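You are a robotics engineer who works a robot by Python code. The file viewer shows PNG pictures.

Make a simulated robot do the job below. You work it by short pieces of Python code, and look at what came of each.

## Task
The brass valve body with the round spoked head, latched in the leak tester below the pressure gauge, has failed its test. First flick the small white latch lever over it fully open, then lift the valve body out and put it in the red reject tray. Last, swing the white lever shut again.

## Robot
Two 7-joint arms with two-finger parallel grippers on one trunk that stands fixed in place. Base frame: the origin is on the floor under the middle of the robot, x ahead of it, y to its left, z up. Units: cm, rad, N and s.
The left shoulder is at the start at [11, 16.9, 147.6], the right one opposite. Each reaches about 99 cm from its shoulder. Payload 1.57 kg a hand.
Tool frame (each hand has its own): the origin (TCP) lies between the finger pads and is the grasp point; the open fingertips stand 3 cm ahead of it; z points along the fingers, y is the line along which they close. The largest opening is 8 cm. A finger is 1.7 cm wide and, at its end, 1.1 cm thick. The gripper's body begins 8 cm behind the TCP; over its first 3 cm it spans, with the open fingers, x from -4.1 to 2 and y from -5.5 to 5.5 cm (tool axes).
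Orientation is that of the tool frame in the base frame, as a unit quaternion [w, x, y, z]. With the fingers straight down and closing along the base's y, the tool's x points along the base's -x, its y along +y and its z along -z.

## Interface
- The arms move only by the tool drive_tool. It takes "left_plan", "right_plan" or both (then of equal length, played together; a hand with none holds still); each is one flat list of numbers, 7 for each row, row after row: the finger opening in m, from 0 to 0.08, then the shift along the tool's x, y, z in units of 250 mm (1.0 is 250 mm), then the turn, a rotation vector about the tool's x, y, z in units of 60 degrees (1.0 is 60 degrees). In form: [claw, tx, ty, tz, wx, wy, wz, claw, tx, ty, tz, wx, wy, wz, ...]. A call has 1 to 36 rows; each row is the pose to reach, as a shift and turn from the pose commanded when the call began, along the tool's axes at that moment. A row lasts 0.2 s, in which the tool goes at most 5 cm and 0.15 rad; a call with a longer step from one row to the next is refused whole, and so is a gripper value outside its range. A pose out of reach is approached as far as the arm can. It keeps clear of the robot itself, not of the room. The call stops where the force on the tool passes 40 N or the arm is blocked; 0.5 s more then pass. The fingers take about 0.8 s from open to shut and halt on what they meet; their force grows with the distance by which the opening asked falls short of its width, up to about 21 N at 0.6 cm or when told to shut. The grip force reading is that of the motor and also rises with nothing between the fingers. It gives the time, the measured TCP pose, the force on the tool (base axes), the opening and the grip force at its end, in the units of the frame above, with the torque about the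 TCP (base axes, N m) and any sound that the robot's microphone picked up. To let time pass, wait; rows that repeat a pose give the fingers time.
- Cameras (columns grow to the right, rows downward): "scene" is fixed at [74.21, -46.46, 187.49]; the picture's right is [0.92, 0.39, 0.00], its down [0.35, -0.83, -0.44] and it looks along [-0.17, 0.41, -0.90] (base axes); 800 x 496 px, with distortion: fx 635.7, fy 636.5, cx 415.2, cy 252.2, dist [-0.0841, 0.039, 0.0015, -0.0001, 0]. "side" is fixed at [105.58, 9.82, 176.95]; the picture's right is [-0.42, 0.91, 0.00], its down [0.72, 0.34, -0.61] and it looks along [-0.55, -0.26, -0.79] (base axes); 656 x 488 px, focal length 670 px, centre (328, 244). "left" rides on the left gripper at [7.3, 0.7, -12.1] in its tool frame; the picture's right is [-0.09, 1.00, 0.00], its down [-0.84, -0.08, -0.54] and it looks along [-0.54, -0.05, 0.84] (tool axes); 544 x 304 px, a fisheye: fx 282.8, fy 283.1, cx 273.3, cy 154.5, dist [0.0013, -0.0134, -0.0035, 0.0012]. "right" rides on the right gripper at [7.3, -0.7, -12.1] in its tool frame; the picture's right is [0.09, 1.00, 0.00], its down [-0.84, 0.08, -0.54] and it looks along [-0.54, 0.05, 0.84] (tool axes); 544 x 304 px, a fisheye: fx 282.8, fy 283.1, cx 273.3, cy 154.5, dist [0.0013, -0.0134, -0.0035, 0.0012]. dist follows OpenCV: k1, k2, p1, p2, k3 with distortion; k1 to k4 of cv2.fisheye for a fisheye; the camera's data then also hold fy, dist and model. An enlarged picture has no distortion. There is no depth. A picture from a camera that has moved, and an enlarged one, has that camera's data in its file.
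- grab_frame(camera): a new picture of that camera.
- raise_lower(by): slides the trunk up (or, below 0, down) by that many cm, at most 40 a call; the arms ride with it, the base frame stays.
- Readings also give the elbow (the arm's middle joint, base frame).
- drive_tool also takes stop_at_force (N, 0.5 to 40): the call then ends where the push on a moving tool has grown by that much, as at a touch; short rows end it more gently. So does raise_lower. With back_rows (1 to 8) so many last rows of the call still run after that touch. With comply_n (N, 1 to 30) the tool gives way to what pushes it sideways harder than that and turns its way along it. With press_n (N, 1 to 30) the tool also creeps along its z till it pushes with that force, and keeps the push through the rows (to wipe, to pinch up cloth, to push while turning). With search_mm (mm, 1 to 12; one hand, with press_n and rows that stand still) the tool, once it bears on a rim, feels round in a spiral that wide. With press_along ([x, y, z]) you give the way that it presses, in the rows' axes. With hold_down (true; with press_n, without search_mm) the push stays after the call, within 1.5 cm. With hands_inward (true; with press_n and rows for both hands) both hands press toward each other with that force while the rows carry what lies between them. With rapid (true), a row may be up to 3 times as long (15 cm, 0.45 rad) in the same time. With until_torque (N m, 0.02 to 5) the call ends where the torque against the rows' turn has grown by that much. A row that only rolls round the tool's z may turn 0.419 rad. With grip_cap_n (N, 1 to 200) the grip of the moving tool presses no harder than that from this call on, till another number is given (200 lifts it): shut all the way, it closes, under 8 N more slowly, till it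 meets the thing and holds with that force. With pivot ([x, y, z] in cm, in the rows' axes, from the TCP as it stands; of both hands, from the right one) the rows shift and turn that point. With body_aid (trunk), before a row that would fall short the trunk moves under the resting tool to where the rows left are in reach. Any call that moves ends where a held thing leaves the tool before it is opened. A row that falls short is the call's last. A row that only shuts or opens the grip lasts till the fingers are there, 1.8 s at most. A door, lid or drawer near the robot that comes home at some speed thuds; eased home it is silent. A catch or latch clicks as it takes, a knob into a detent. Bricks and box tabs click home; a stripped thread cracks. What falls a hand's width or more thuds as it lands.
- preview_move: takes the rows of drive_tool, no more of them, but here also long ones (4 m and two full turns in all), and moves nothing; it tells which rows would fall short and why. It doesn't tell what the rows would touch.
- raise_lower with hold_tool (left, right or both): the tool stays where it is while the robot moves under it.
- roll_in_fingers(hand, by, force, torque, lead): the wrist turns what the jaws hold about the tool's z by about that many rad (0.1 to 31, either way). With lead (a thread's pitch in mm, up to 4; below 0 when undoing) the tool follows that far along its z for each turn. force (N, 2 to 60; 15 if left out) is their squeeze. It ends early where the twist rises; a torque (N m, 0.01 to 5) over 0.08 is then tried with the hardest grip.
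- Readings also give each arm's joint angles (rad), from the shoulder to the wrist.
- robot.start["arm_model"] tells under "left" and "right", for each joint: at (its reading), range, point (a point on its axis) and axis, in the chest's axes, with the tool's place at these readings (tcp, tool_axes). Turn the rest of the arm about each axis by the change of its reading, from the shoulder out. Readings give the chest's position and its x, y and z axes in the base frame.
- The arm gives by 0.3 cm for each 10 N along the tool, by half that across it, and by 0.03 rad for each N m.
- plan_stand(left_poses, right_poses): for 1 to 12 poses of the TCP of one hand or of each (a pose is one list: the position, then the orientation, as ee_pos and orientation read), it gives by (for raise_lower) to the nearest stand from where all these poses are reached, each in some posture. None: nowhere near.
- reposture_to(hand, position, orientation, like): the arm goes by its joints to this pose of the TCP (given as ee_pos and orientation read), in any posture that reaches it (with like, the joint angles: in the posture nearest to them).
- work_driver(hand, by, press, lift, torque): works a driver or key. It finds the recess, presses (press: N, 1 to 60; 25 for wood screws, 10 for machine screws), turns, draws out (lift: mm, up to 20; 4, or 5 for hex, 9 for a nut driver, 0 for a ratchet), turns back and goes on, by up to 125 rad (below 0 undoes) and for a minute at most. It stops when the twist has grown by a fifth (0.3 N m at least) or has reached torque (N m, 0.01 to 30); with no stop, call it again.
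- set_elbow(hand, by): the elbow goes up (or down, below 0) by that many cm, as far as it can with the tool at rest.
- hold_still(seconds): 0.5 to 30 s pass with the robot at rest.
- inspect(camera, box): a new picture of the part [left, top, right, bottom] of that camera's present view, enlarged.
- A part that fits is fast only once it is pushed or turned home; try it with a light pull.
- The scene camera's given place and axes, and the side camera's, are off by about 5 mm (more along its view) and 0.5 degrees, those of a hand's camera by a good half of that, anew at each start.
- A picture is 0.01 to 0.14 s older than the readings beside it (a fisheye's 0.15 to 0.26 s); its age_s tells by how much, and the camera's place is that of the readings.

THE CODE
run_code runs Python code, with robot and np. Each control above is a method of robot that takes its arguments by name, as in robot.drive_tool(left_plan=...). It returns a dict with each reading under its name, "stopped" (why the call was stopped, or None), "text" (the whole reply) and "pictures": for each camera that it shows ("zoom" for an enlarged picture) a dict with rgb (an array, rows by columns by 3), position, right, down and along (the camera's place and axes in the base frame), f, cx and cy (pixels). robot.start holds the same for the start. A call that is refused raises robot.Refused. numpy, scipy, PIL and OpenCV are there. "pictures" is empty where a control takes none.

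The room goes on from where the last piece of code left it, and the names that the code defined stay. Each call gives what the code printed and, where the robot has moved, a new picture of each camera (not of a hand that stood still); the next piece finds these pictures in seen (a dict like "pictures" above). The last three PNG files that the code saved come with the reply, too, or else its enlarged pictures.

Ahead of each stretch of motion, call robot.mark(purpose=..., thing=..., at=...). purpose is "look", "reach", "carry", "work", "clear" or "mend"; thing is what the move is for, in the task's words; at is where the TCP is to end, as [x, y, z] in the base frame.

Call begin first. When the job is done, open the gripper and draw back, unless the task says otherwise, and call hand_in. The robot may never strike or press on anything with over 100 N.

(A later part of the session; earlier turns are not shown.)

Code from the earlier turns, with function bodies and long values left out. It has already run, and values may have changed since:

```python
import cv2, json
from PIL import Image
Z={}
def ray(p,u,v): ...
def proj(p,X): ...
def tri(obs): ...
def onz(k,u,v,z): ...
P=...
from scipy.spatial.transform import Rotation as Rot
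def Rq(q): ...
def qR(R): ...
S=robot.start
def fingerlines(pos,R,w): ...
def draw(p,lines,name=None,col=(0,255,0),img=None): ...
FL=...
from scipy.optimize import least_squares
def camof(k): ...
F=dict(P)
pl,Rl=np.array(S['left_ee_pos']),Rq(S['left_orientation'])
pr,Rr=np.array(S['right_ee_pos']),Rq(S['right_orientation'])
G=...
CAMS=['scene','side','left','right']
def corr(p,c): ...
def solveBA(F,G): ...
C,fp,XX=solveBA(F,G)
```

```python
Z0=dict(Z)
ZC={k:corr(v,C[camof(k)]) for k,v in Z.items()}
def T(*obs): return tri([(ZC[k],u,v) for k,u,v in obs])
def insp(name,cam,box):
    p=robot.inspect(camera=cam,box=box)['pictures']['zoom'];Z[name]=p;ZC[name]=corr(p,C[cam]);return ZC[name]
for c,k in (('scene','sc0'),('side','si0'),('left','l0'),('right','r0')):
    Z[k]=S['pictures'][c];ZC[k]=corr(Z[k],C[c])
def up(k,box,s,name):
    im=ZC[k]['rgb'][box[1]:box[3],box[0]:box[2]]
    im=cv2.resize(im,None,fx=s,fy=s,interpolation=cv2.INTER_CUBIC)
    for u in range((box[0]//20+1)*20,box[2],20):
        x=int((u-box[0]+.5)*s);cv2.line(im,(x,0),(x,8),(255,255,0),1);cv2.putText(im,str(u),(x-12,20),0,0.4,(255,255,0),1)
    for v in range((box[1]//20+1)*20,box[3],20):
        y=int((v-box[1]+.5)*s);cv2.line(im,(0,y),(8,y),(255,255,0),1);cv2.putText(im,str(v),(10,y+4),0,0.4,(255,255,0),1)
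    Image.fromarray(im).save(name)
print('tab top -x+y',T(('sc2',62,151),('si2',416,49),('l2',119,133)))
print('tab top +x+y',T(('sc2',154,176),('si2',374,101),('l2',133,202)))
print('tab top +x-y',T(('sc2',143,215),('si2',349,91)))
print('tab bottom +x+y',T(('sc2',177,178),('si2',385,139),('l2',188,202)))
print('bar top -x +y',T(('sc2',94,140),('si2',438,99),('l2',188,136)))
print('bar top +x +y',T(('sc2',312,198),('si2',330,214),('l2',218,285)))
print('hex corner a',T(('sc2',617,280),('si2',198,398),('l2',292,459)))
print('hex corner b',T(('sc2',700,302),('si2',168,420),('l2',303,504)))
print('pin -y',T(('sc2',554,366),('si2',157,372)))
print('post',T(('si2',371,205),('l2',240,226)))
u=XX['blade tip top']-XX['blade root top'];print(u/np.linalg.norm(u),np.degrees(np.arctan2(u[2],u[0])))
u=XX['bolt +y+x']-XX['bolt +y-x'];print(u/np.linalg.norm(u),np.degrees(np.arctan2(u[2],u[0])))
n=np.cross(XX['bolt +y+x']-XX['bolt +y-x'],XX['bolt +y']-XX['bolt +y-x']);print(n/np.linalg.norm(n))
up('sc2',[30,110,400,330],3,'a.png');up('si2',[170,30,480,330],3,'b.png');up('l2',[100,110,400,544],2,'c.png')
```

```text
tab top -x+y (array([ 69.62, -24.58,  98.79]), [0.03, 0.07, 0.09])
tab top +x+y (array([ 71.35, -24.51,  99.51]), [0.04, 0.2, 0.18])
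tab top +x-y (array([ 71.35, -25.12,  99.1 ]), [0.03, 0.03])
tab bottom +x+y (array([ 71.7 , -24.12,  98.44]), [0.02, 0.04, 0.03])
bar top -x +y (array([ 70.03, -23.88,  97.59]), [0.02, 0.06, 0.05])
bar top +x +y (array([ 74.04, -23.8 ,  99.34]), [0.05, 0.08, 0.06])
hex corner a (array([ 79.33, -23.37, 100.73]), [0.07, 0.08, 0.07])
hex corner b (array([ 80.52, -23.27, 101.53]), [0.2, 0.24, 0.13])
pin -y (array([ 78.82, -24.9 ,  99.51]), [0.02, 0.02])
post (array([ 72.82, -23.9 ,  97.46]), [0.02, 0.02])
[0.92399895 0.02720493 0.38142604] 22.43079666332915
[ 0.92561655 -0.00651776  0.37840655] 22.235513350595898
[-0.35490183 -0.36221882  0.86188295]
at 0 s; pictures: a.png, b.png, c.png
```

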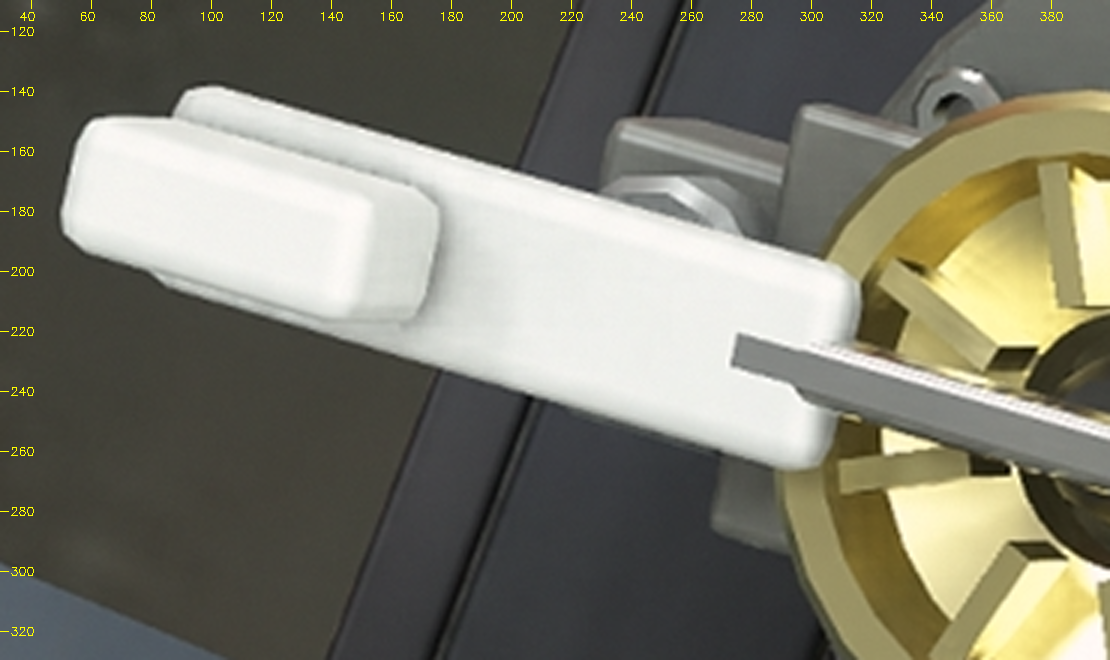

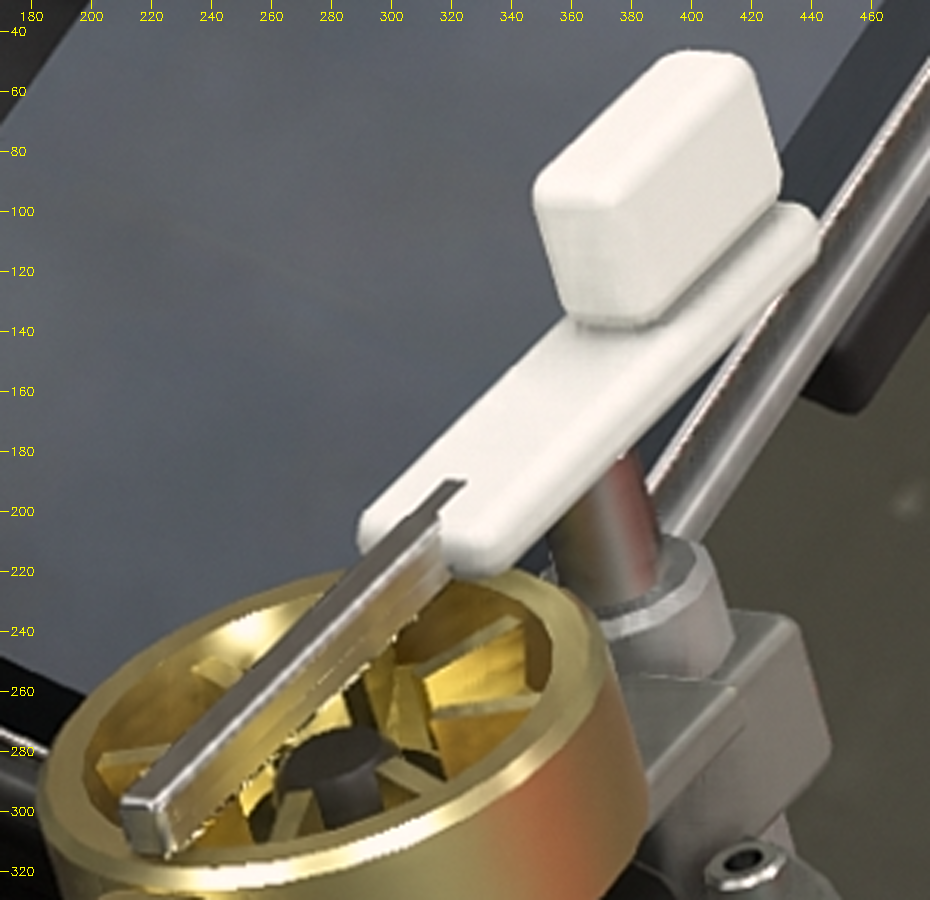

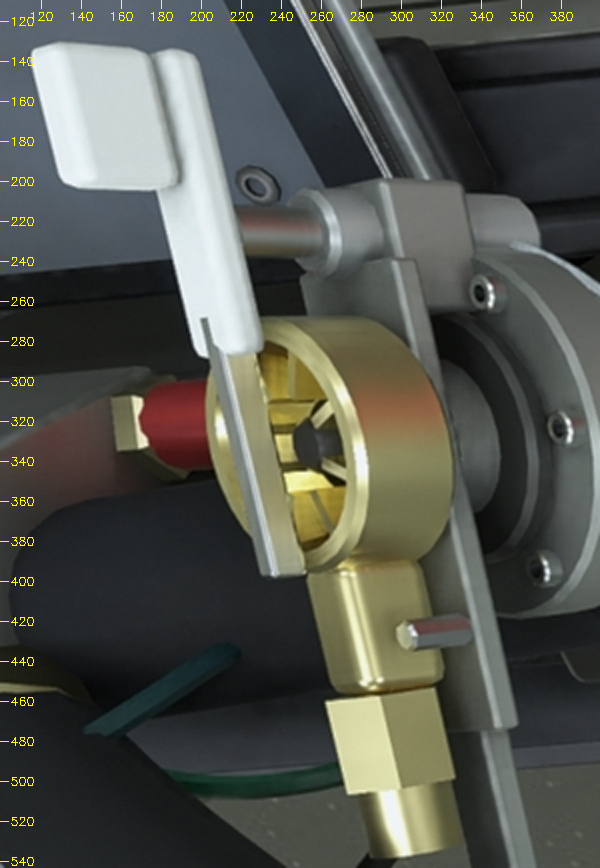

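```python
n=np.array([-0.35,-0.36,0.865]);n/=np.linalg.norm(n)
u=np.array([0.924,0.02,0.381]);u-=n*(u@n);u/=np.linalg.norm(u);v=np.cross(n,u)
RF=np.stack([u,v,n],1);O=XX['blade root top'].copy()
loc=lambda X:((np.array(X)-O)@RF).round(2)
for k in ['blade tip top','pin +y top','bolt +y','bolt +y-x','bolt +y+x']: print(k,loc(XX[k]))
for X in ([69.62,-24.58,98.79],[71.35,-24.51,99.51],[71.35,-25.12,99.1],[71.7,-24.12,98.44],[70.03,-23.88,97.59],[74.04,-23.8,99.34],[78.82,-24.9,99.51],[72.82,-23.9,97.46],[79.33,-23.37,100.73]): print(loc(X))
print('hub',loc(T(('sc2',405,250),('si2',281,281),('l2',254,333))[0]))
def onpl(k,uu,vv,h):
    o,d=ray(ZC[k],uu,vv);t=((O+h*n-o)@n)/(d@n);return loc(o+t*d)
print('bolt -y',onpl('sc2',413,400,loc(XX['bolt +y'])[2]))
print(RF)
```

```text
blade tip top [ 3.92  0.03 -0.01]
pin +y top [ 5.11  1.02 -1.14]
bolt +y [ 2.09  2.62 -3.2 ]
bolt +y-x [-0.21  1.44 -3.22]
bolt +y+x [ 4.32  1.32 -3.19]
[-3.74  0.39  1.29]
[-1.86  0.42  1.28]
[-2.03 -0.28  1.15]
[-1.94  0.38  0.09]
[-3.8   0.59 -0.14]
[ 0.57  0.61 -0.06]
[ 5.03 -1.1  -1.19]
[-1.28  0.1  -1.23]
[ 6.    0.65 -0.87]
hub [ 2.06  0.11 -0.89]
bolt -y [ 1.96 -2.59 -3.2 ]
[[ 0.9239447  -0.15448621 -0.34994314]
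 [ 0.01963404  0.93276825 -0.35994151]
 [ 0.38202185  0.32569526  0.86485947]]
at 0 s; pictures: none, as the robot has not moved
```

```python
W=lambda L:np.array(L,float)@RF.T+O
def box(a,b):
    L=[]
    for i in range(3):
        j,k=[x for x in range(3) if x!=i]
        for s in (a,b):
            for t in (a,b):
                p=[0,0,0];p[j]=s[j];p[k]=t[k];q=list(p);p[i]=a[i];q[i]=b[i];L.append(np.array([p,q],float))
    return L
def circ(c,r,h):
    t=np.linspace(0,2*np.pi,40);return np.stack([c[0]+r*np.cos(t),c[1]+r*np.sin(t),h+0*t],1)
PV=np.array([-1.2,0.0]);HC=np.array([2.05,0.02])
lever=box([-3.85,-.4,-.05],[-1.85,.4,1.35])+box([-3.85,-.62,-.5],[.6,.62,-.02])+box([0,-.15,-.5],[3.95,.15,0])
post=[circ(PV,.42,-.5),circ(PV,.42,-1.75),circ(PV,.7,-1.8),circ(PV,.7,-2.6)]
head=[circ(HC,2.15,-.7),circ(HC,2.15,-2.2)]+box([4.1,-.7,-2.2],[5.95,.7,-.8])+box([5.95,-.85,-2.35],[7.5,.85,-.65])+box([7.5,-.65,-2.15],[8.6,.65,-.85])
ML=[W(l) for l in lever+post+head]
for k,nm in (('sc2','a.png'),('si2','b.png'),('l2','c.png')):
    p=dict(ZC[k]);p['rgb']=cv2.resize(p['rgb'],None,fx=2,fy=2,interpolation=cv2.INTER_CUBIC);p['f']*=2;p['cx']=p['cx']*2+.5;p['cy']=p['cy']*2+.5
    draw(p,ML,nm,(255,0,0))
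```

```text
at 0 s; pictures: a.png, b.png, c.png
```

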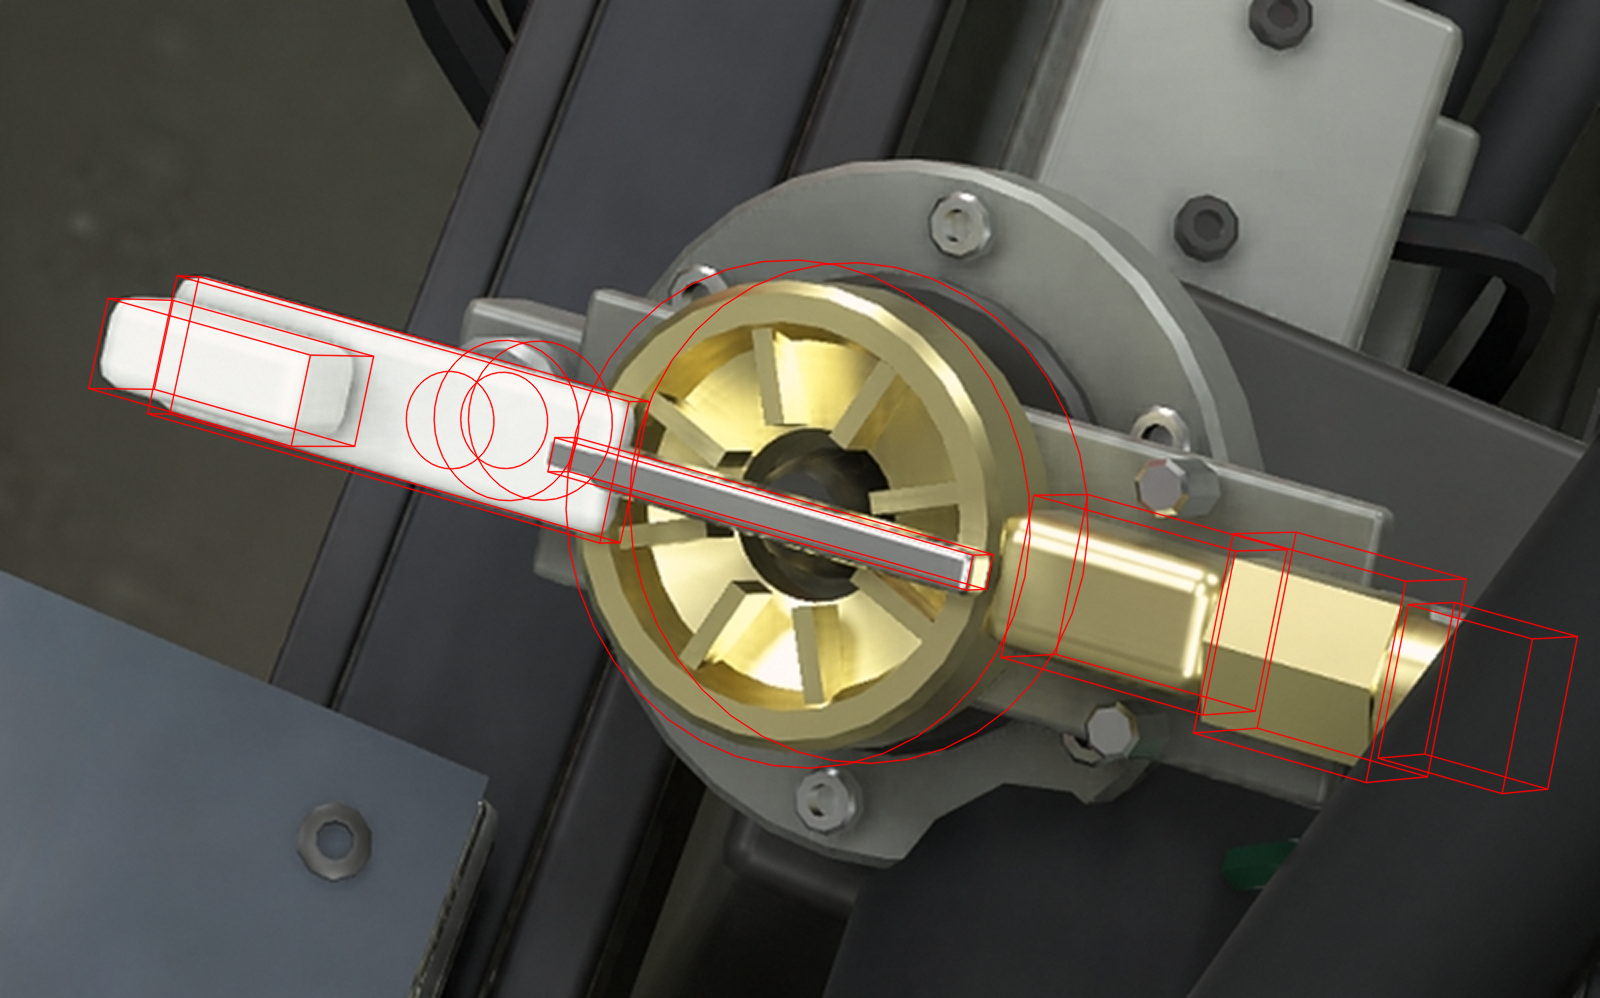

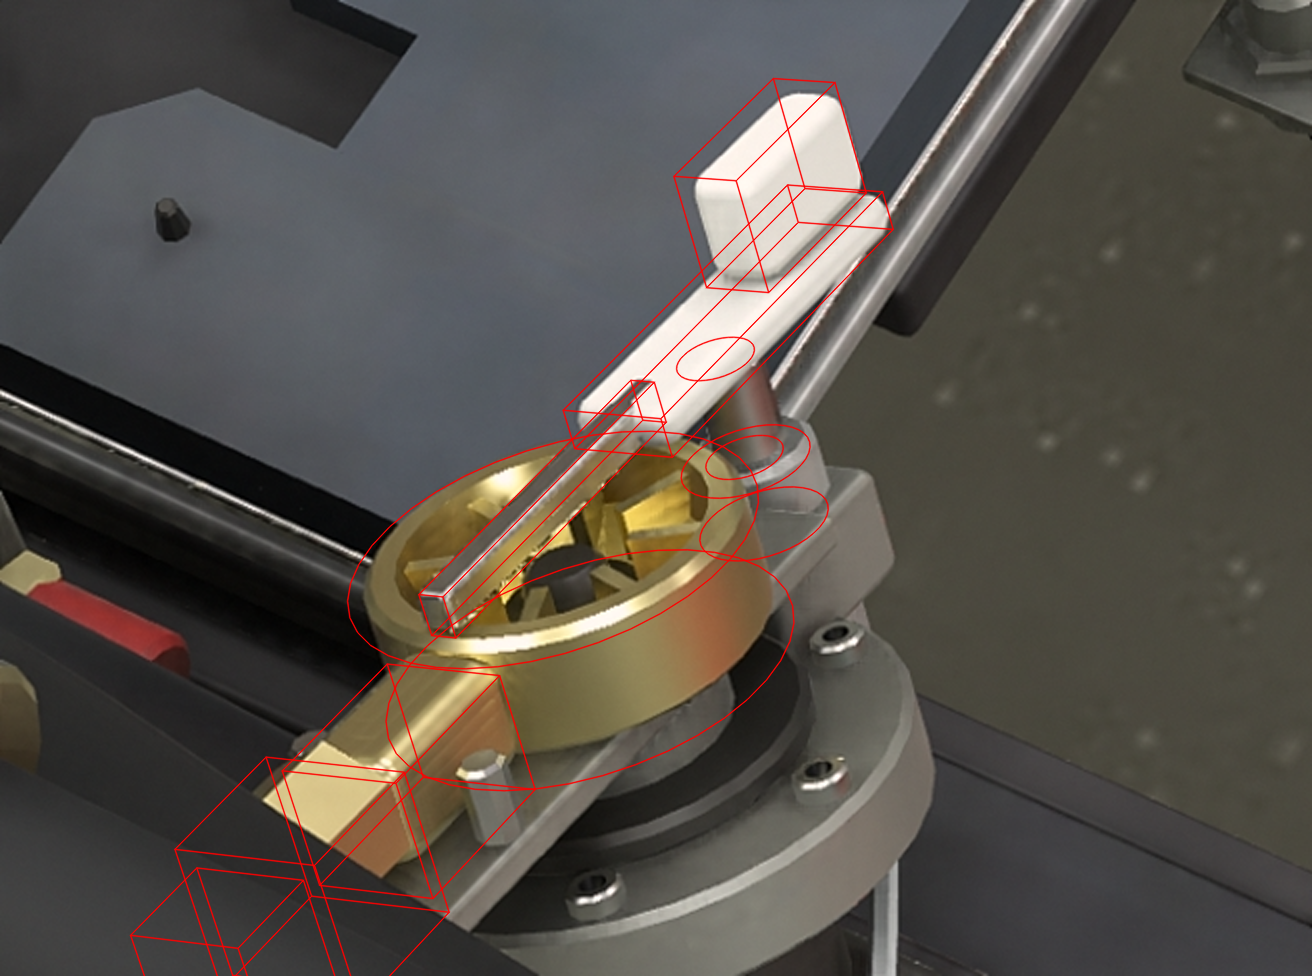

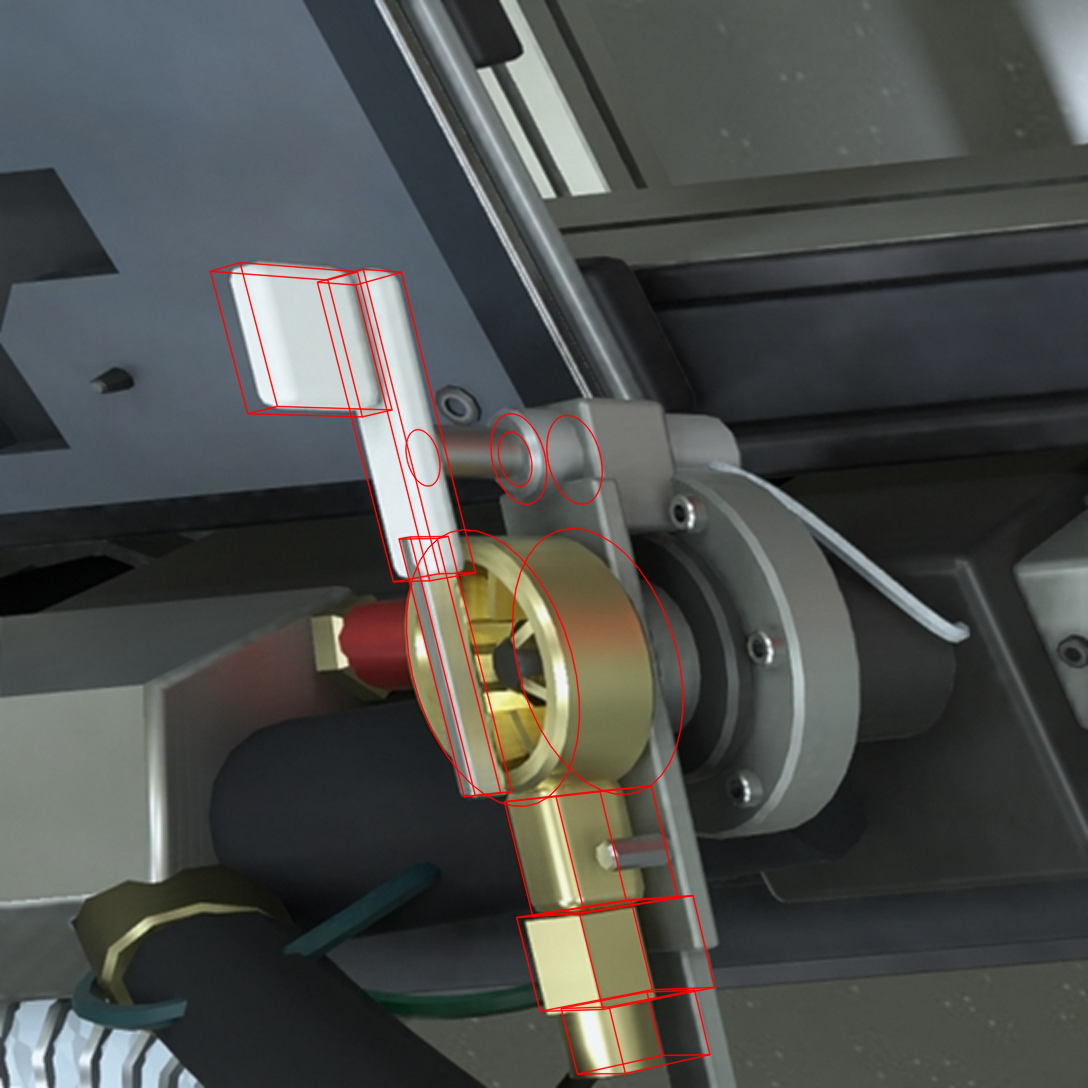

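```python
PV=np.array([-1.25,0.03]);HC=np.array([2.0,0.02])
for nm,o in {'pipe end':[('sc3',536,236),('si3',252,305),('l3',245,216)],'pipe hex':[('sc3',487,415),('si3',102,230),('l3',163,226)],'hose apex':[('sc3',568,78),('si3',445,408)],'ferrule':[('sc3',297,450),('l1',137,392),('rT',200,275)],
 'box corner':[('sc3',229,426),('rT',189,157),('l1',128,303)],
 'tray -y+x':[('sc0',517,312),('si0',311,409),('l0',188,85)],'tray +y+x':[('sc0',566,189),('l0',374,71)],'tray +y-x':[('sc0',458,152),('si0',531,351)],'tray -y-x':[('sc0',403,264),('lP',433,281),('r0',485,91)]}.items():
    X=T(*o);print(nm,X,loc(X[0]))
insp('scT','scene',[385,135,600,330]);insp('siT','side',[290,280,560,488]);
insp('lG','left',[0,130,110,300])
```

```text
pipe end (array([ 86.67, -20.19, 115.86]), [0.12, 0.17, 0.23]) [18.62  7.41  8.5 ]
pipe hex (array([ 86.56, -29.67, 116.61]), [0.13, 0.42, 0.51]) [18.62 -1.17 12.6 ]
hose apex (array([ 86.49,  -9.52, 112.76]), [0.12, 0.12]) [17.48 16.38  2.05]
ferrule (array([ 80.08, -31.61,  99.6 ]), [0.23, 0.12, 0.2]) [ 6.1  -7.52  0.86]
box corner (array([ 75.85, -32.09,  95.68]), [0.73, 1.41, 1.15]) [ 0.68 -8.59 -0.88]
tray -y+x (array([74.13, -7.  , 95.2 ]), [0.47, 0.36, 0.45]) [-0.6  14.92 -9.72]
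tray +y+x (array([74.37, 16.99, 95.89]), [0.18, 0.18]) [  0.36  37.49 -17.84]
tray +y-x (array([54.56, 16.6 , 96.32]), [0.13, 0.13]) [-17.79  40.32 -10.4 ]
tray -y-x (array([53.89, -7.18, 93.38]), [1.31, 0.71, 1.35]) [-20.    17.29  -4.15]
at 0 s; pictures: 022_zoom.png, 023_zoom.png, 024_zoom.png
```

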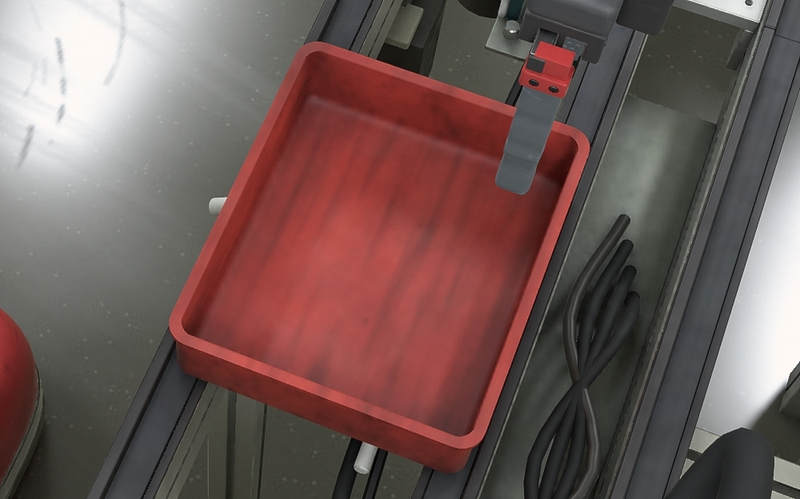

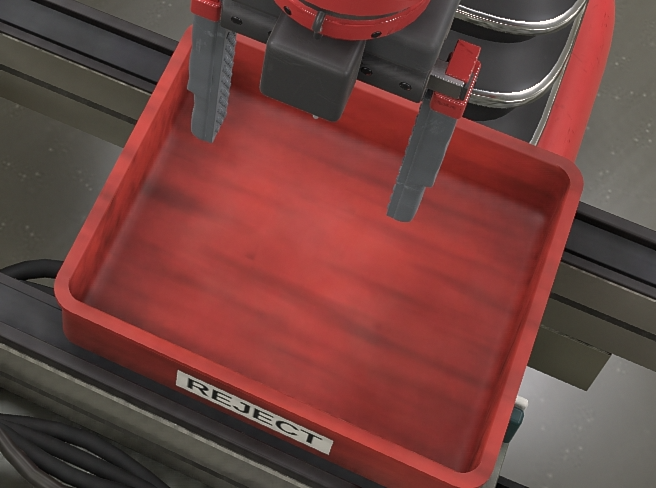

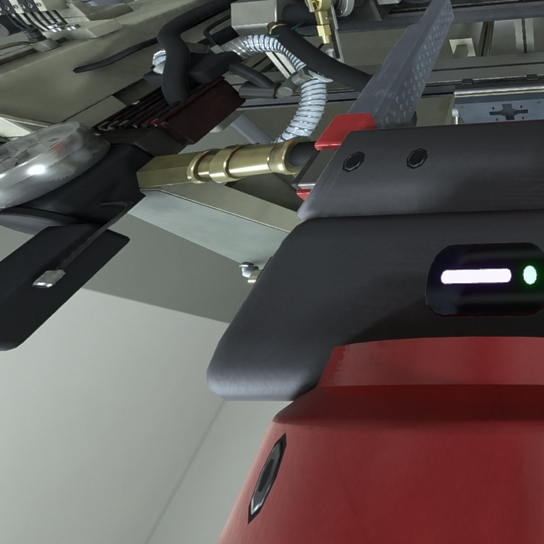

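```python
def poly(pts,N=200):
    pts=np.array(pts,float);t=np.linspace(0,len(pts)-1,N);return np.stack([np.interp(t,range(len(pts)),pts[:,i]) for i in (0,1)],1)
cl=poly([(140,397),(190,440),(250,485),(320,528),(380,560)])
HOSE=[]
for a in [(305,435),(330,395),(350,362),(370,330),(390,299),(410,268),(430,238)]:
    best=min((T(('sc3',*a),('l1',*b)) for b in cl),key=lambda r:r[1][0]);HOSE.append(best[0]);print(a,best,loc(best[0]))
print('valve end',W([8.6,0,-1.3]))
print('gauge edge',T(('si3',50,80),('lG',105,140)))
print('tray rim')
for nm,o in {'-y+x':[('scT',470,443),('siT',63,300),('lF',97,166)],'+y+x':[('scT',584,135),('siT',482,484),('lF',478,130)],'+y-x':[('scT',308,48),('siT',574,170)]}.items(): print(nm,T(*o))
print('floor spot',T(('scT',361,321),('siT',250,257)))
print('bottom corner',T(('scT',459,472),('siT',65,336)))
insp('siG','side',[0,200,110,320]);insp('lH','left',[10,120,130,230])
```

```text
(305, 435) (array([ 80.31, -30.91, 100.06]), [0.01, 0.01]) [ 6.5  -6.75  0.92]
(330, 395) (array([ 80.8 , -28.54, 101.64]), [0.01, 0.01]) [ 7.6  -4.1   1.27]
(350, 362) (array([ 81.17, -26.62, 102.91]), [0.01, 0.01]) [ 8.47 -1.96  1.54]
(370, 330) (array([ 81.58, -24.74, 104.05]), [0.01, 0.01]) [9.32 0.11 1.71]
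(390, 299) (array([ 81.98, -22.92, 105.16]), [0.01, 0.01]) [10.15  2.1   1.87]
(410, 268) (array([ 82.39, -21.08, 106.13]), [0.01, 0.01]) [10.93  4.07  1.91]
(430, 238) (array([ 82.84, -19.29, 107.05]), [0.01, 0.01]) [11.74  5.97  1.9 ]
valve end [ 81.98537069 -23.7689115  101.13803648]
gauge edge (array([ 81.45, -37.12, 116.71]), [1.05, 1.05])
tray rim
-y+x (array([74.1 , -6.56, 95.55]), [0.05, 0.05, 0.05])
+y+x (array([73.99, 17.03, 95.87]), [0.05, 0.07, 0.12])
+y-x (array([54.46, 16.6 , 95.85]), [0.04, 0.04])
floor spot (array([64.64,  1.23, 89.99]), [0.09, 0.09])
bottom corner (array([74.06, -6.51, 90.41]), [0.02, 0.02])
at 0 s; pictures: 025_zoom.png, 026_zoom.png
```

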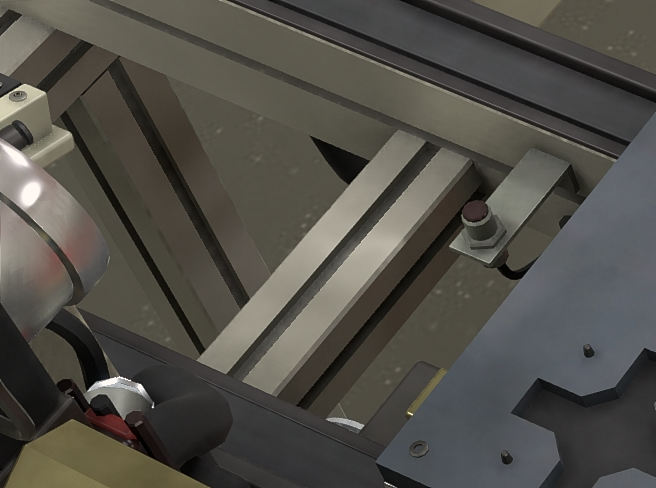

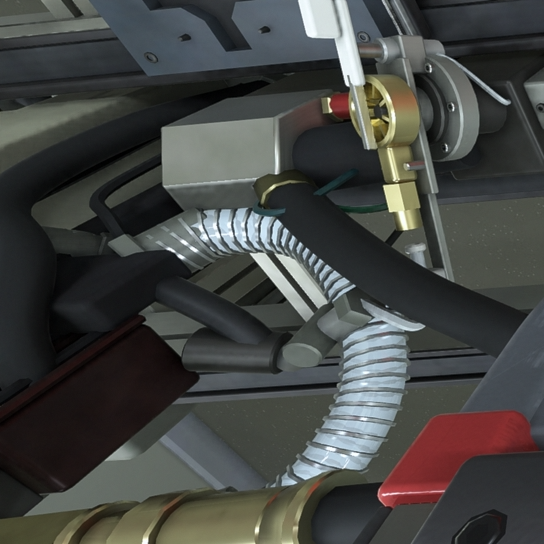

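```python
from scipy.spatial.transform import Slerp
from scipy.interpolate import CubicSpline, PchipInterpolator
R0=np.stack([-u,v,-n],1)
def Ryaw(a): return Rot.from_rotvec(n*a).as_matrix()@R0
cmd={'p':np.array(S['left_ee_pos'],float),'R':Rq(S['left_orientation']),'w':8.0}
def rows(poses,base=None):
    b=base or cmd;out=[]
    for p,R,w in poses:
        out+=[float(np.clip(w/100,0,.08))]+list(b['R'].T@(np.array(p)-b['p'])/25)+list(Rot.from_matrix(b['R'].T@R).as_rotvec()/(np.pi/3))
    return [float(x) for x in out]
def report(r):
    p=np.array(r['left_ee_pos']);R=Rq(r['left_orientation'])
    print('stopped:',r['stopped'],'| t',r['time'],'| pos',p,'loc',loc(p),'| err',(p-cmd['p']).round(2),np.degrees(Rot.from_matrix(R@cmd['R'].T).as_rotvec()).round(2))
    print(' F loc',(np.array(r['left_ft_force'])@RF).round(1),'F',r['left_ft_force'],'M',r['left_moment'],'w',r['left_width'],'grip',r['left_grip_force'],'q',r['left_joint angles'])
    ex=[l for l in r['text'].split('\n') if not l.startswith(('left_','right_','chest','time','trunk'))]
    if ex: print(ex)
def go(poses,**kw):
    global last
    r=robot.drive_tool(left_plan=rows(poses),**kw);last=r
    if r['stopped'] is None: cmd.update(p=np.array(poses[-1][0],float),R=poses[-1][1],w=poses[-1][2])
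    else: cmd.update(p=np.array(r['left_ee_pos'],float),R=Rq(r['left_orientation']))
    report(r);return r
def ease(t): return t*t*(3-2*t)
def bez(P,t):
    P=[np.array(p,float) for p in P]
    while len(P)>1: P=[a+(b-a)*t for a,b in zip(P,P[1:])]
    return P[0]
def curve(ctrl,R1,w1,N,start=None,rspan=(0,1),wspan=(0,1)):
    s0=start or (cmd['p'],cmd['R'],cmd['w']);sl=Slerp([0,1],Rot.from_matrix([s0[1],R1]));out=[]
    for i in range(1,N+1):
        t=i/N;f=lambda sp:ease(np.clip((t-sp[0])/(sp[1]-sp[0]),0,1))
        out.append((bez([s0[0]]+list(ctrl),ease(t)),sl(f(rspan)).as_matrix(),s0[2]+(w1-s0[2])*f(wspan)))
    return out
def r2(a): return np.array([[np.cos(a),-np.sin(a)],[np.sin(a),np.cos(a)]])
WF=1.5;RC=1.8;HT=3.3
def push_pose(th,side,yaw,w=WF,h=HT,gap=0.0,rc=RC):
    # side=+1: the finger on the +v side pushes (lever turns CCW); its inner front corner lies on the tab's face
    c=PV+r2(th)@np.array([-rc,side*(0.38+gap)])
    t=c+r2(yaw)@np.array([-0.83,-side*(w/2+0.05)])
    return (W([t[0],t[1],h]),Ryaw(yaw),w)
hover=W([PV[0]-RC-0.83,0.03,HT+3.0])
mid=W((loc(cmd['p'])+loc(hover))/2+[0,0,2])
path1=curve([mid,hover+3*n],R0,WF,15)
print(hover)
print(robot.preview_move(left_plan=rows(path1))['text'])
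Rdown=Rq([0,0,1,0])
chk=[path1[-1],push_pose(0,1,0),push_pose(1.7,1,.45),push_pose(-1.7,-1,-.45),(W([2,0,1.1]),R0,5.5),(W([1,5,6]),R0,3.9),(np.array([62,4,103]),Rdown,3.9),(np.array([62,4,93.5]),Rdown,3.9)]
print(robot.preview_move(left_plan=rows(chk))['text'])
```

```text
[ 67.79033838 -26.7215168  102.95310664]
left hand would fall short: row 8, 9, 10, 11, 12, 13, 14, 15 (row 8: the arm can't take that pose from this posture; short by 3.3 cm and 0.052 rad; no clear posture reaches the last pose from here; it does with the tool turned by [-0.489, -0.017, -0.192] rad about the base axes; with body_aid the robot looks for a place from which the rows are in reach)
left hand would fall short: row 1, 2, 3, 4, 5, 6, 7 (row 1: the arm can't take that pose from this posture; short by 19.4 cm and 0.297 rad; another posture of the arm reaches the last pose; with body_aid the robot looks for a place from which the rows are in reach)
at 0 s; pictures: scene, side
```

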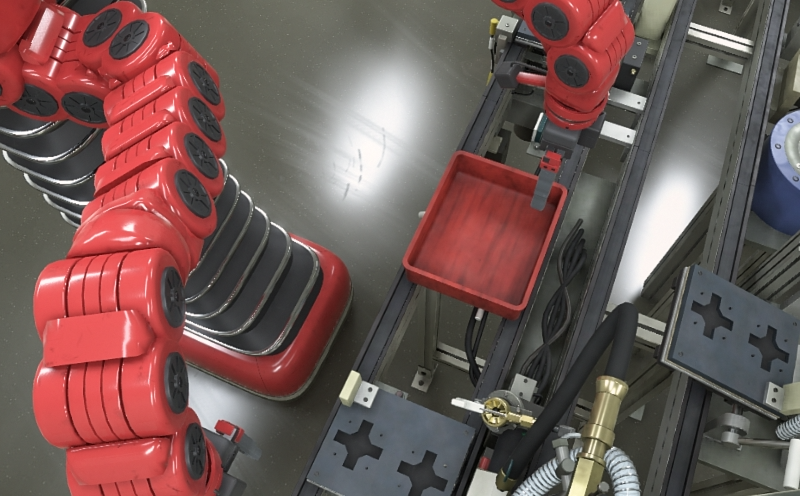

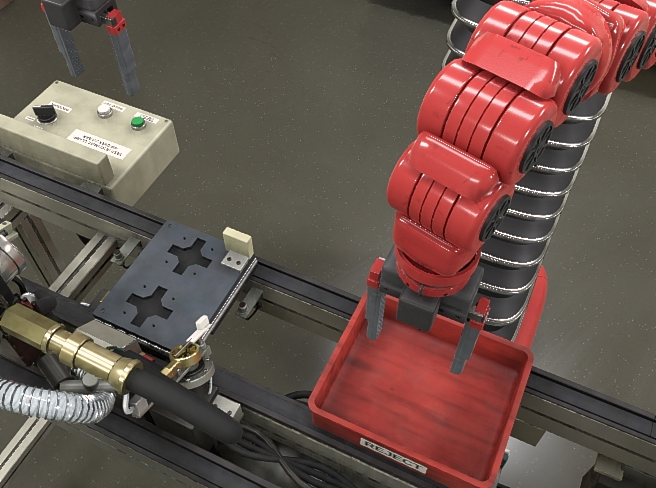

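```python
pz=lambda c:[[float(x) for x in list(p)+qR(R)] for p,R,w in c]
for h in ('left','right'):
    print(h,robot.plan_stand(**{h+'_poses':pz(chk)})['text'])
    print(h,robot.plan_stand(**{h+'_poses':pz(chk[:6])})['text'])
cr={'p':pr,'R':Rr,'w':8.0}
print(robot.preview_move(right_plan=rows(chk,cr))['text'])
AM=S['arm_model'];CP=np.array(S['chest position']);CR=np.array(S['chest axes']).T
def fk(h,q,dz=0):
    m=AM[h];R=np.eye(3);t=np.zeros(3);pts=[]
    for i in range(7):
        p=np.array(m['point'][i]);pts.append(R@p+t)
        Ri=Rot.from_rotvec(np.array(m['axis'][i])*(q[i]-m['at'][i])).as_matrix()
        t=t+R@(p-Ri@p);R=R@Ri
    pts.append(R@np.array(m['tcp'])+t)
    return np.array(pts)@CR.T+CP+[0,0,dz],CR@R@np.array(m['tool_axes']).T
print(fk('left',AM['left']['at'])[0].round(1));print(fk('right',AM['right']['at'])[0].round(1))
```

```text
left by: None
left by: None
right by: None
right by: -10.0
right hand would fall short: row 1, 2, 3, 4, 5, 7 (row 1: joint 2, 3, 6 at its end (1 is at the shoulder); short by 25.8 cm and 0.489 rad; another posture of the arm reaches the last pose; with body_aid the robot looks for a place from which the rows are in reach)
[[ 11.   17.  147.6]
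 [ 19.7  16.1 132.5]
 [ 30.7  14.5 135.7]
 [ 52.    9.2 142.5]
 [ 57.3   7.8 144.4]
 [ 71.    4.4 139.8]
 [ 71.    4.4 133.8]
 [ 71.    4.4 118.3]]
[[ 11.  -16.9 147.6]
 [ 19.5 -13.6 133. ]
 [ 29.7 -13.2 136.9]
 [ 42.9 -30.9 142.9]
 [ 45.5 -35.3 145.7]
 [ 52.7 -47.4 142.8]
 [ 52.7 -47.4 136.8]
 [ 52.7 -47.4 121.3]]
at 0 s; pictures: scene, side
```

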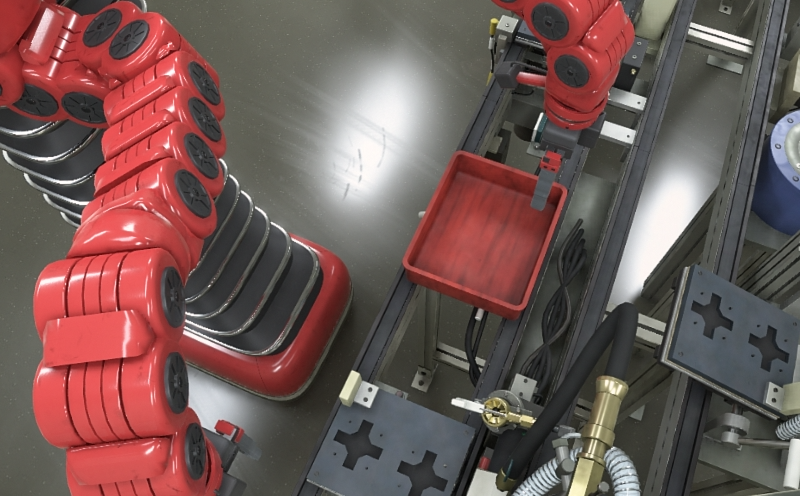

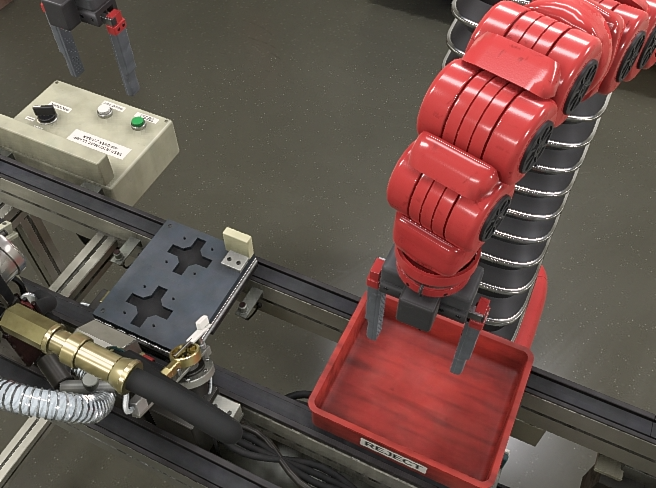

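```python
def ik(h,p,R,dz=0,q0=None,tries=1,wreg=0.02,seed=0):
    rg=np.array(AM[h]['range']);lo,hi=rg[:,0],rg[:,1];mid=(lo+hi)/2;half=(hi-lo)/2;rng=np.random.default_rng(seed);out=[]
    for t in range(tries):
        s=np.clip(np.array(q0 if q0 is not None else AM[h]['at']),lo+1e-3,hi-1e-3) if t==0 else mid+half*rng.uniform(-.9,.9,7)*[.4,1,1,1,.6,1,.6]
        def f(q):
            P,Rt=fk(h,q,dz);return np.r_[P[-1]-p,20*Rot.from_matrix(Rt@R.T).as_rotvec(),wreg*5*((q-mid)/half)**5]
        r=least_squares(f,s,bounds=(lo,hi),max_nfev=60);e=np.linalg.norm(r.fun[:6]);out.append((round(e,2),round(float(np.max(np.abs((r.x-mid)/half))),2),r.x.round(2)))
    return sorted(out,key=lambda o:(max(o[0],0.1),o[1]))
for h in ('left','right'):
    for dz in (5,0,-5,-10,-15,-20,-25,-30):
        print(h,dz,[ (lambda o:(o[0],o[1]))(ik(h,chk[i][0],chk[i][1],dz)[0]) for i in (0,4,5,6,7)],ik(h,chk[4][0],chk[4][1],dz)[0][2])
```

```text
left 5 [(np.float64(6.95), 0.76), (np.float64(10.7), 0.65), (np.float64(6.47), 0.75), (np.float64(0.0), 0.79), (np.float64(0.0), 0.61)] [-0.69  0.42 -0.04  0.11 -0.48 -0.44  0.8 ]
left 0 [(np.float64(6.3), 0.81), (np.float64(9.7), 0.7), (np.float64(5.83), 0.79), (np.float64(0.0), 0.87), (np.float64(0.0), 0.7)] [-0.69  0.44 -0.05  0.11 -0.49 -0.47  0.77]
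left -5 [(np.float64(5.94), 0.85), (np.float64(9.01), 0.74), (np.float64(5.49), 0.83), (np.float64(0.0), 0.94), (np.float64(0.0), 0.79)] [-0.69  0.47 -0.05  0.11 -0.5  -0.5   0.75]
left -10 [(np.float64(5.88), 0.88), (np.float64(8.63), 0.78), (np.float64(5.46), 0.87), (np.float64(0.0), 0.96), (np.float64(0.0), 0.88)] [-0.7   0.5  -0.05  0.11 -0.51 -0.53  0.72]
left -15 [(np.float64(6.11), 0.91), (np.float64(8.53), 0.81), (np.float64(5.71), 0.9), (np.float64(0.0), 0.99), (np.float64(0.0), 0.94)] [-0.69  0.53 -0.06  0.11 -0.52 -0.55  0.68]
left -20 [(np.float64(6.62), 0.94), (np.float64(8.72), 0.84), (np.float64(6.25), 0.92), (np.float64(2.96), 1.0), (np.float64(0.0), 0.96)] [-0.69  0.55 -0.06  0.1  -0.52 -0.57  0.65]
left -25 [(np.float64(7.4), 0.96), (np.float64(9.19), 0.87), (np.float64(7.07), 0.94), (np.float64(6.37), 1.0), (np.float64(0.0), 1.0)] [-0.69  0.58 -0.06  0.1  -0.53 -0.59  0.62]
left -30 [(np.float64(8.45), 0.99), (np.float64(9.91), 0.92), (np.float64(8.14), 0.99), (np.float64(9.39), 1.0), (np.float64(3.32), 1.0)] [-0.69  0.6  -0.07  0.1  -0.54 -0.6   0.58]
right 5 [(np.float64(0.0), 0.73), (np.float64(0.49), 0.69), (np.float64(0.0), 0.69), (np.float64(0.0), 0.69), (np.float64(0.0), 0.65)] [ 0.13  0.37  0.12  0.13  0.58 -0.47 -0.44]
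right 0 [(np.float64(0.0), 0.83), (np.float64(0.0), 0.65), (np.float64(0.0), 0.79), (np.float64(0.0), 0.77), (np.float64(0.0), 0.64)] [ 0.06  0.44  0.18  0.04  0.59 -0.44 -0.58]
right -5 [(np.float64(0.0), 0.93), (np.float64(0.0), 0.71), (np.float64(0.0), 0.88), (np.float64(0.0), 0.85), (np.float64(0.0), 0.7)] [-0.07  0.49  0.27  0.    0.56 -0.46 -0.64]
right -10 [(np.float64(0.05), 1.0), (np.float64(0.0), 0.78), (np.float64(0.0), 0.95), (np.float64(0.0), 0.91), (np.float64(0.0), 0.78)] [-0.18  0.53  0.35  0.01  0.5  -0.5  -0.62]
right -15 [(np.float64(0.92), 1.0), (np.float64(0.0), 0.84), (np.float64(0.0), 0.97), (np.float64(0.0), 0.96), (np.float64(0.0), 0.86)] [-0.23  0.56  0.38  0.03  0.44 -0.54 -0.57]
right -20 [(np.float64(1.41), 1.0), (np.float64(0.0), 0.89), (np.float64(0.0), 0.99), (np.float64(0.33), 1.0), (np.float64(0.0), 0.92)] [-0.23  0.59  0.37  0.05  0.38 -0.58 -0.51]
right -25 [(np.float64(0.0), 1.0), (np.float64(0.0), 0.96), (np.float64(1.71), 1.0), (np.float64(2.65), 1.0), (np.float64(0.0), 0.97)] [-0.12  0.62  0.28  0.04  0.35 -0.6  -0.42]
right -30 [(np.float64(0.0), 1.0), (np.float64(0.0), 0.96), (np.float64(0.0), 1.0), (np.float64(6.39), 1.0), (np.float64(0.71), 1.0)] [ 0.19  0.61  0.07  0.1   0.47 -0.65 -0.17]
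at 0 s; pictures: none, as the robot has not moved
```

```python
insp('lR','left',[380,0,544,304]);insp('scU','scene',[460,0,800,210])
cl_={'p':pl.copy(),'R':Rl.copy(),'w':8.0}
cmd=dict(cr)
def rows(poses,base=None):
    b=base or cmd;out=[]
    for p,R,w in poses:
        out+=[float(np.clip(w/100,0,.08))]+list(b['R'].T@(np.array(p)-b['p'])/25)+list(Rot.from_matrix(b['R'].T@R).as_rotvec()/(np.pi/3))
    return [float(x) for x in out]
path1=curve([[62,-40,116],hover+5*n,hover],R0,WF,15,rspan=(0.15,0.95))
def track(path,q,dz=0,h='right'):
    for p,R,w in path:
        o=ik(h,p,R,dz,q)[0];q=o[2];print(np.round(p,1),o)
track(path1,AM['right']['at'])
print(robot.preview_move(right_plan=rows(path1))['text'])
print(robot.preview_move(right_plan=rows(path1+chk[1:]))['text'])
```

```text
[ 53.5 -47.2 120.9] (np.float64(0.16), 1.0, array([-0.34,  0.65,  0.59,  0.09, -0.38, -0.68, -1.  ]))
[ 54.4 -46.4 120.3] (np.float64(0.0), 1.0, array([-0.35,  0.65,  0.58,  0.08, -0.37, -0.67, -0.96]))
[ 55.8 -45.  119.4] (np.float64(0.0), 1.0, array([-0.35,  0.65,  0.57,  0.06, -0.35, -0.65, -0.91]))
[ 57.4 -43.3 118.1] (np.float64(0.0), 0.99, array([-0.36,  0.64,  0.57,  0.05, -0.3 , -0.63, -0.85]))
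[ 59.1 -41.1 116.5] (np.float64(0.0), 0.98, array([-0.36,  0.64,  0.56,  0.03, -0.24, -0.61, -0.8 ]))
[ 60.8 -38.7 114.7] (np.float64(0.0), 0.98, array([-0.35,  0.63,  0.54, -0.01, -0.17, -0.57, -0.76]))
[ 62.4 -36.2 112.7] (np.float64(0.0), 0.97, array([-0.3 ,  0.63,  0.51, -0.04, -0.09, -0.52, -0.72]))
[ 63.8 -33.8 110.7] (np.float64(0.0), 0.95, array([-0.25,  0.62,  0.47, -0.08,  0.02, -0.47, -0.72]))
[ 65.  -31.6 108.8] (np.float64(0.0), 0.91, array([-0.21,  0.6 ,  0.44, -0.1 ,  0.14, -0.43, -0.76]))
[ 65.9 -29.8 107.1] (np.float64(0.0), 0.88, array([-0.18,  0.58,  0.43, -0.11,  0.26, -0.4 , -0.82]))
[ 66.6 -28.5 105.6] (np.float64(0.0), 0.84, array([-0.16,  0.56,  0.42, -0.12,  0.38, -0.38, -0.9 ]))
[ 67.2 -27.6 104.4] (np.float64(0.0), 0.81, array([-0.14,  0.55,  0.41, -0.13,  0.48, -0.37, -0.97]))
[ 67.5 -27.1 103.6] (np.float64(0.0), 0.79, array([-0.13,  0.53,  0.4 , -0.13,  0.55, -0.36, -1.03]))
[ 67.7 -26.8 103.1] (np.float64(0.0), 0.78, array([-0.13,  0.53,  0.4 , -0.13,  0.59, -0.36, -1.06]))
[ 67.8 -26.7 103. ] (np.float64(0.0), 0.77, array([-0.13,  0.52,  0.4 , -0.13,  0.6 , -0.36, -1.06]))
right hand would fall short: row 7, 8, 9, 10, 11, 12, 13, 14, 15 (row 7: joint 3, 6 at its end (1 is at the shoulder); short by 2.8 cm and 0.052 rad; another posture of the arm reaches the last pose; with body_aid the robot looks for a place from which the rows are in reach)
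right hand would fall short: row 7, 8, 9, 10, 11, 12, 13, 14, 15, 16, 21 (row 7: joint 3, 6 at its end (1 is at the shoulder); short by 2.8 cm and 0.052 rad; another posture of the arm reaches the last pose; with body_aid the robot looks for a place from which the rows are in reach)
at 0 s; pictures: scene, side, 036_zoom.png, 037_zoom.png
```

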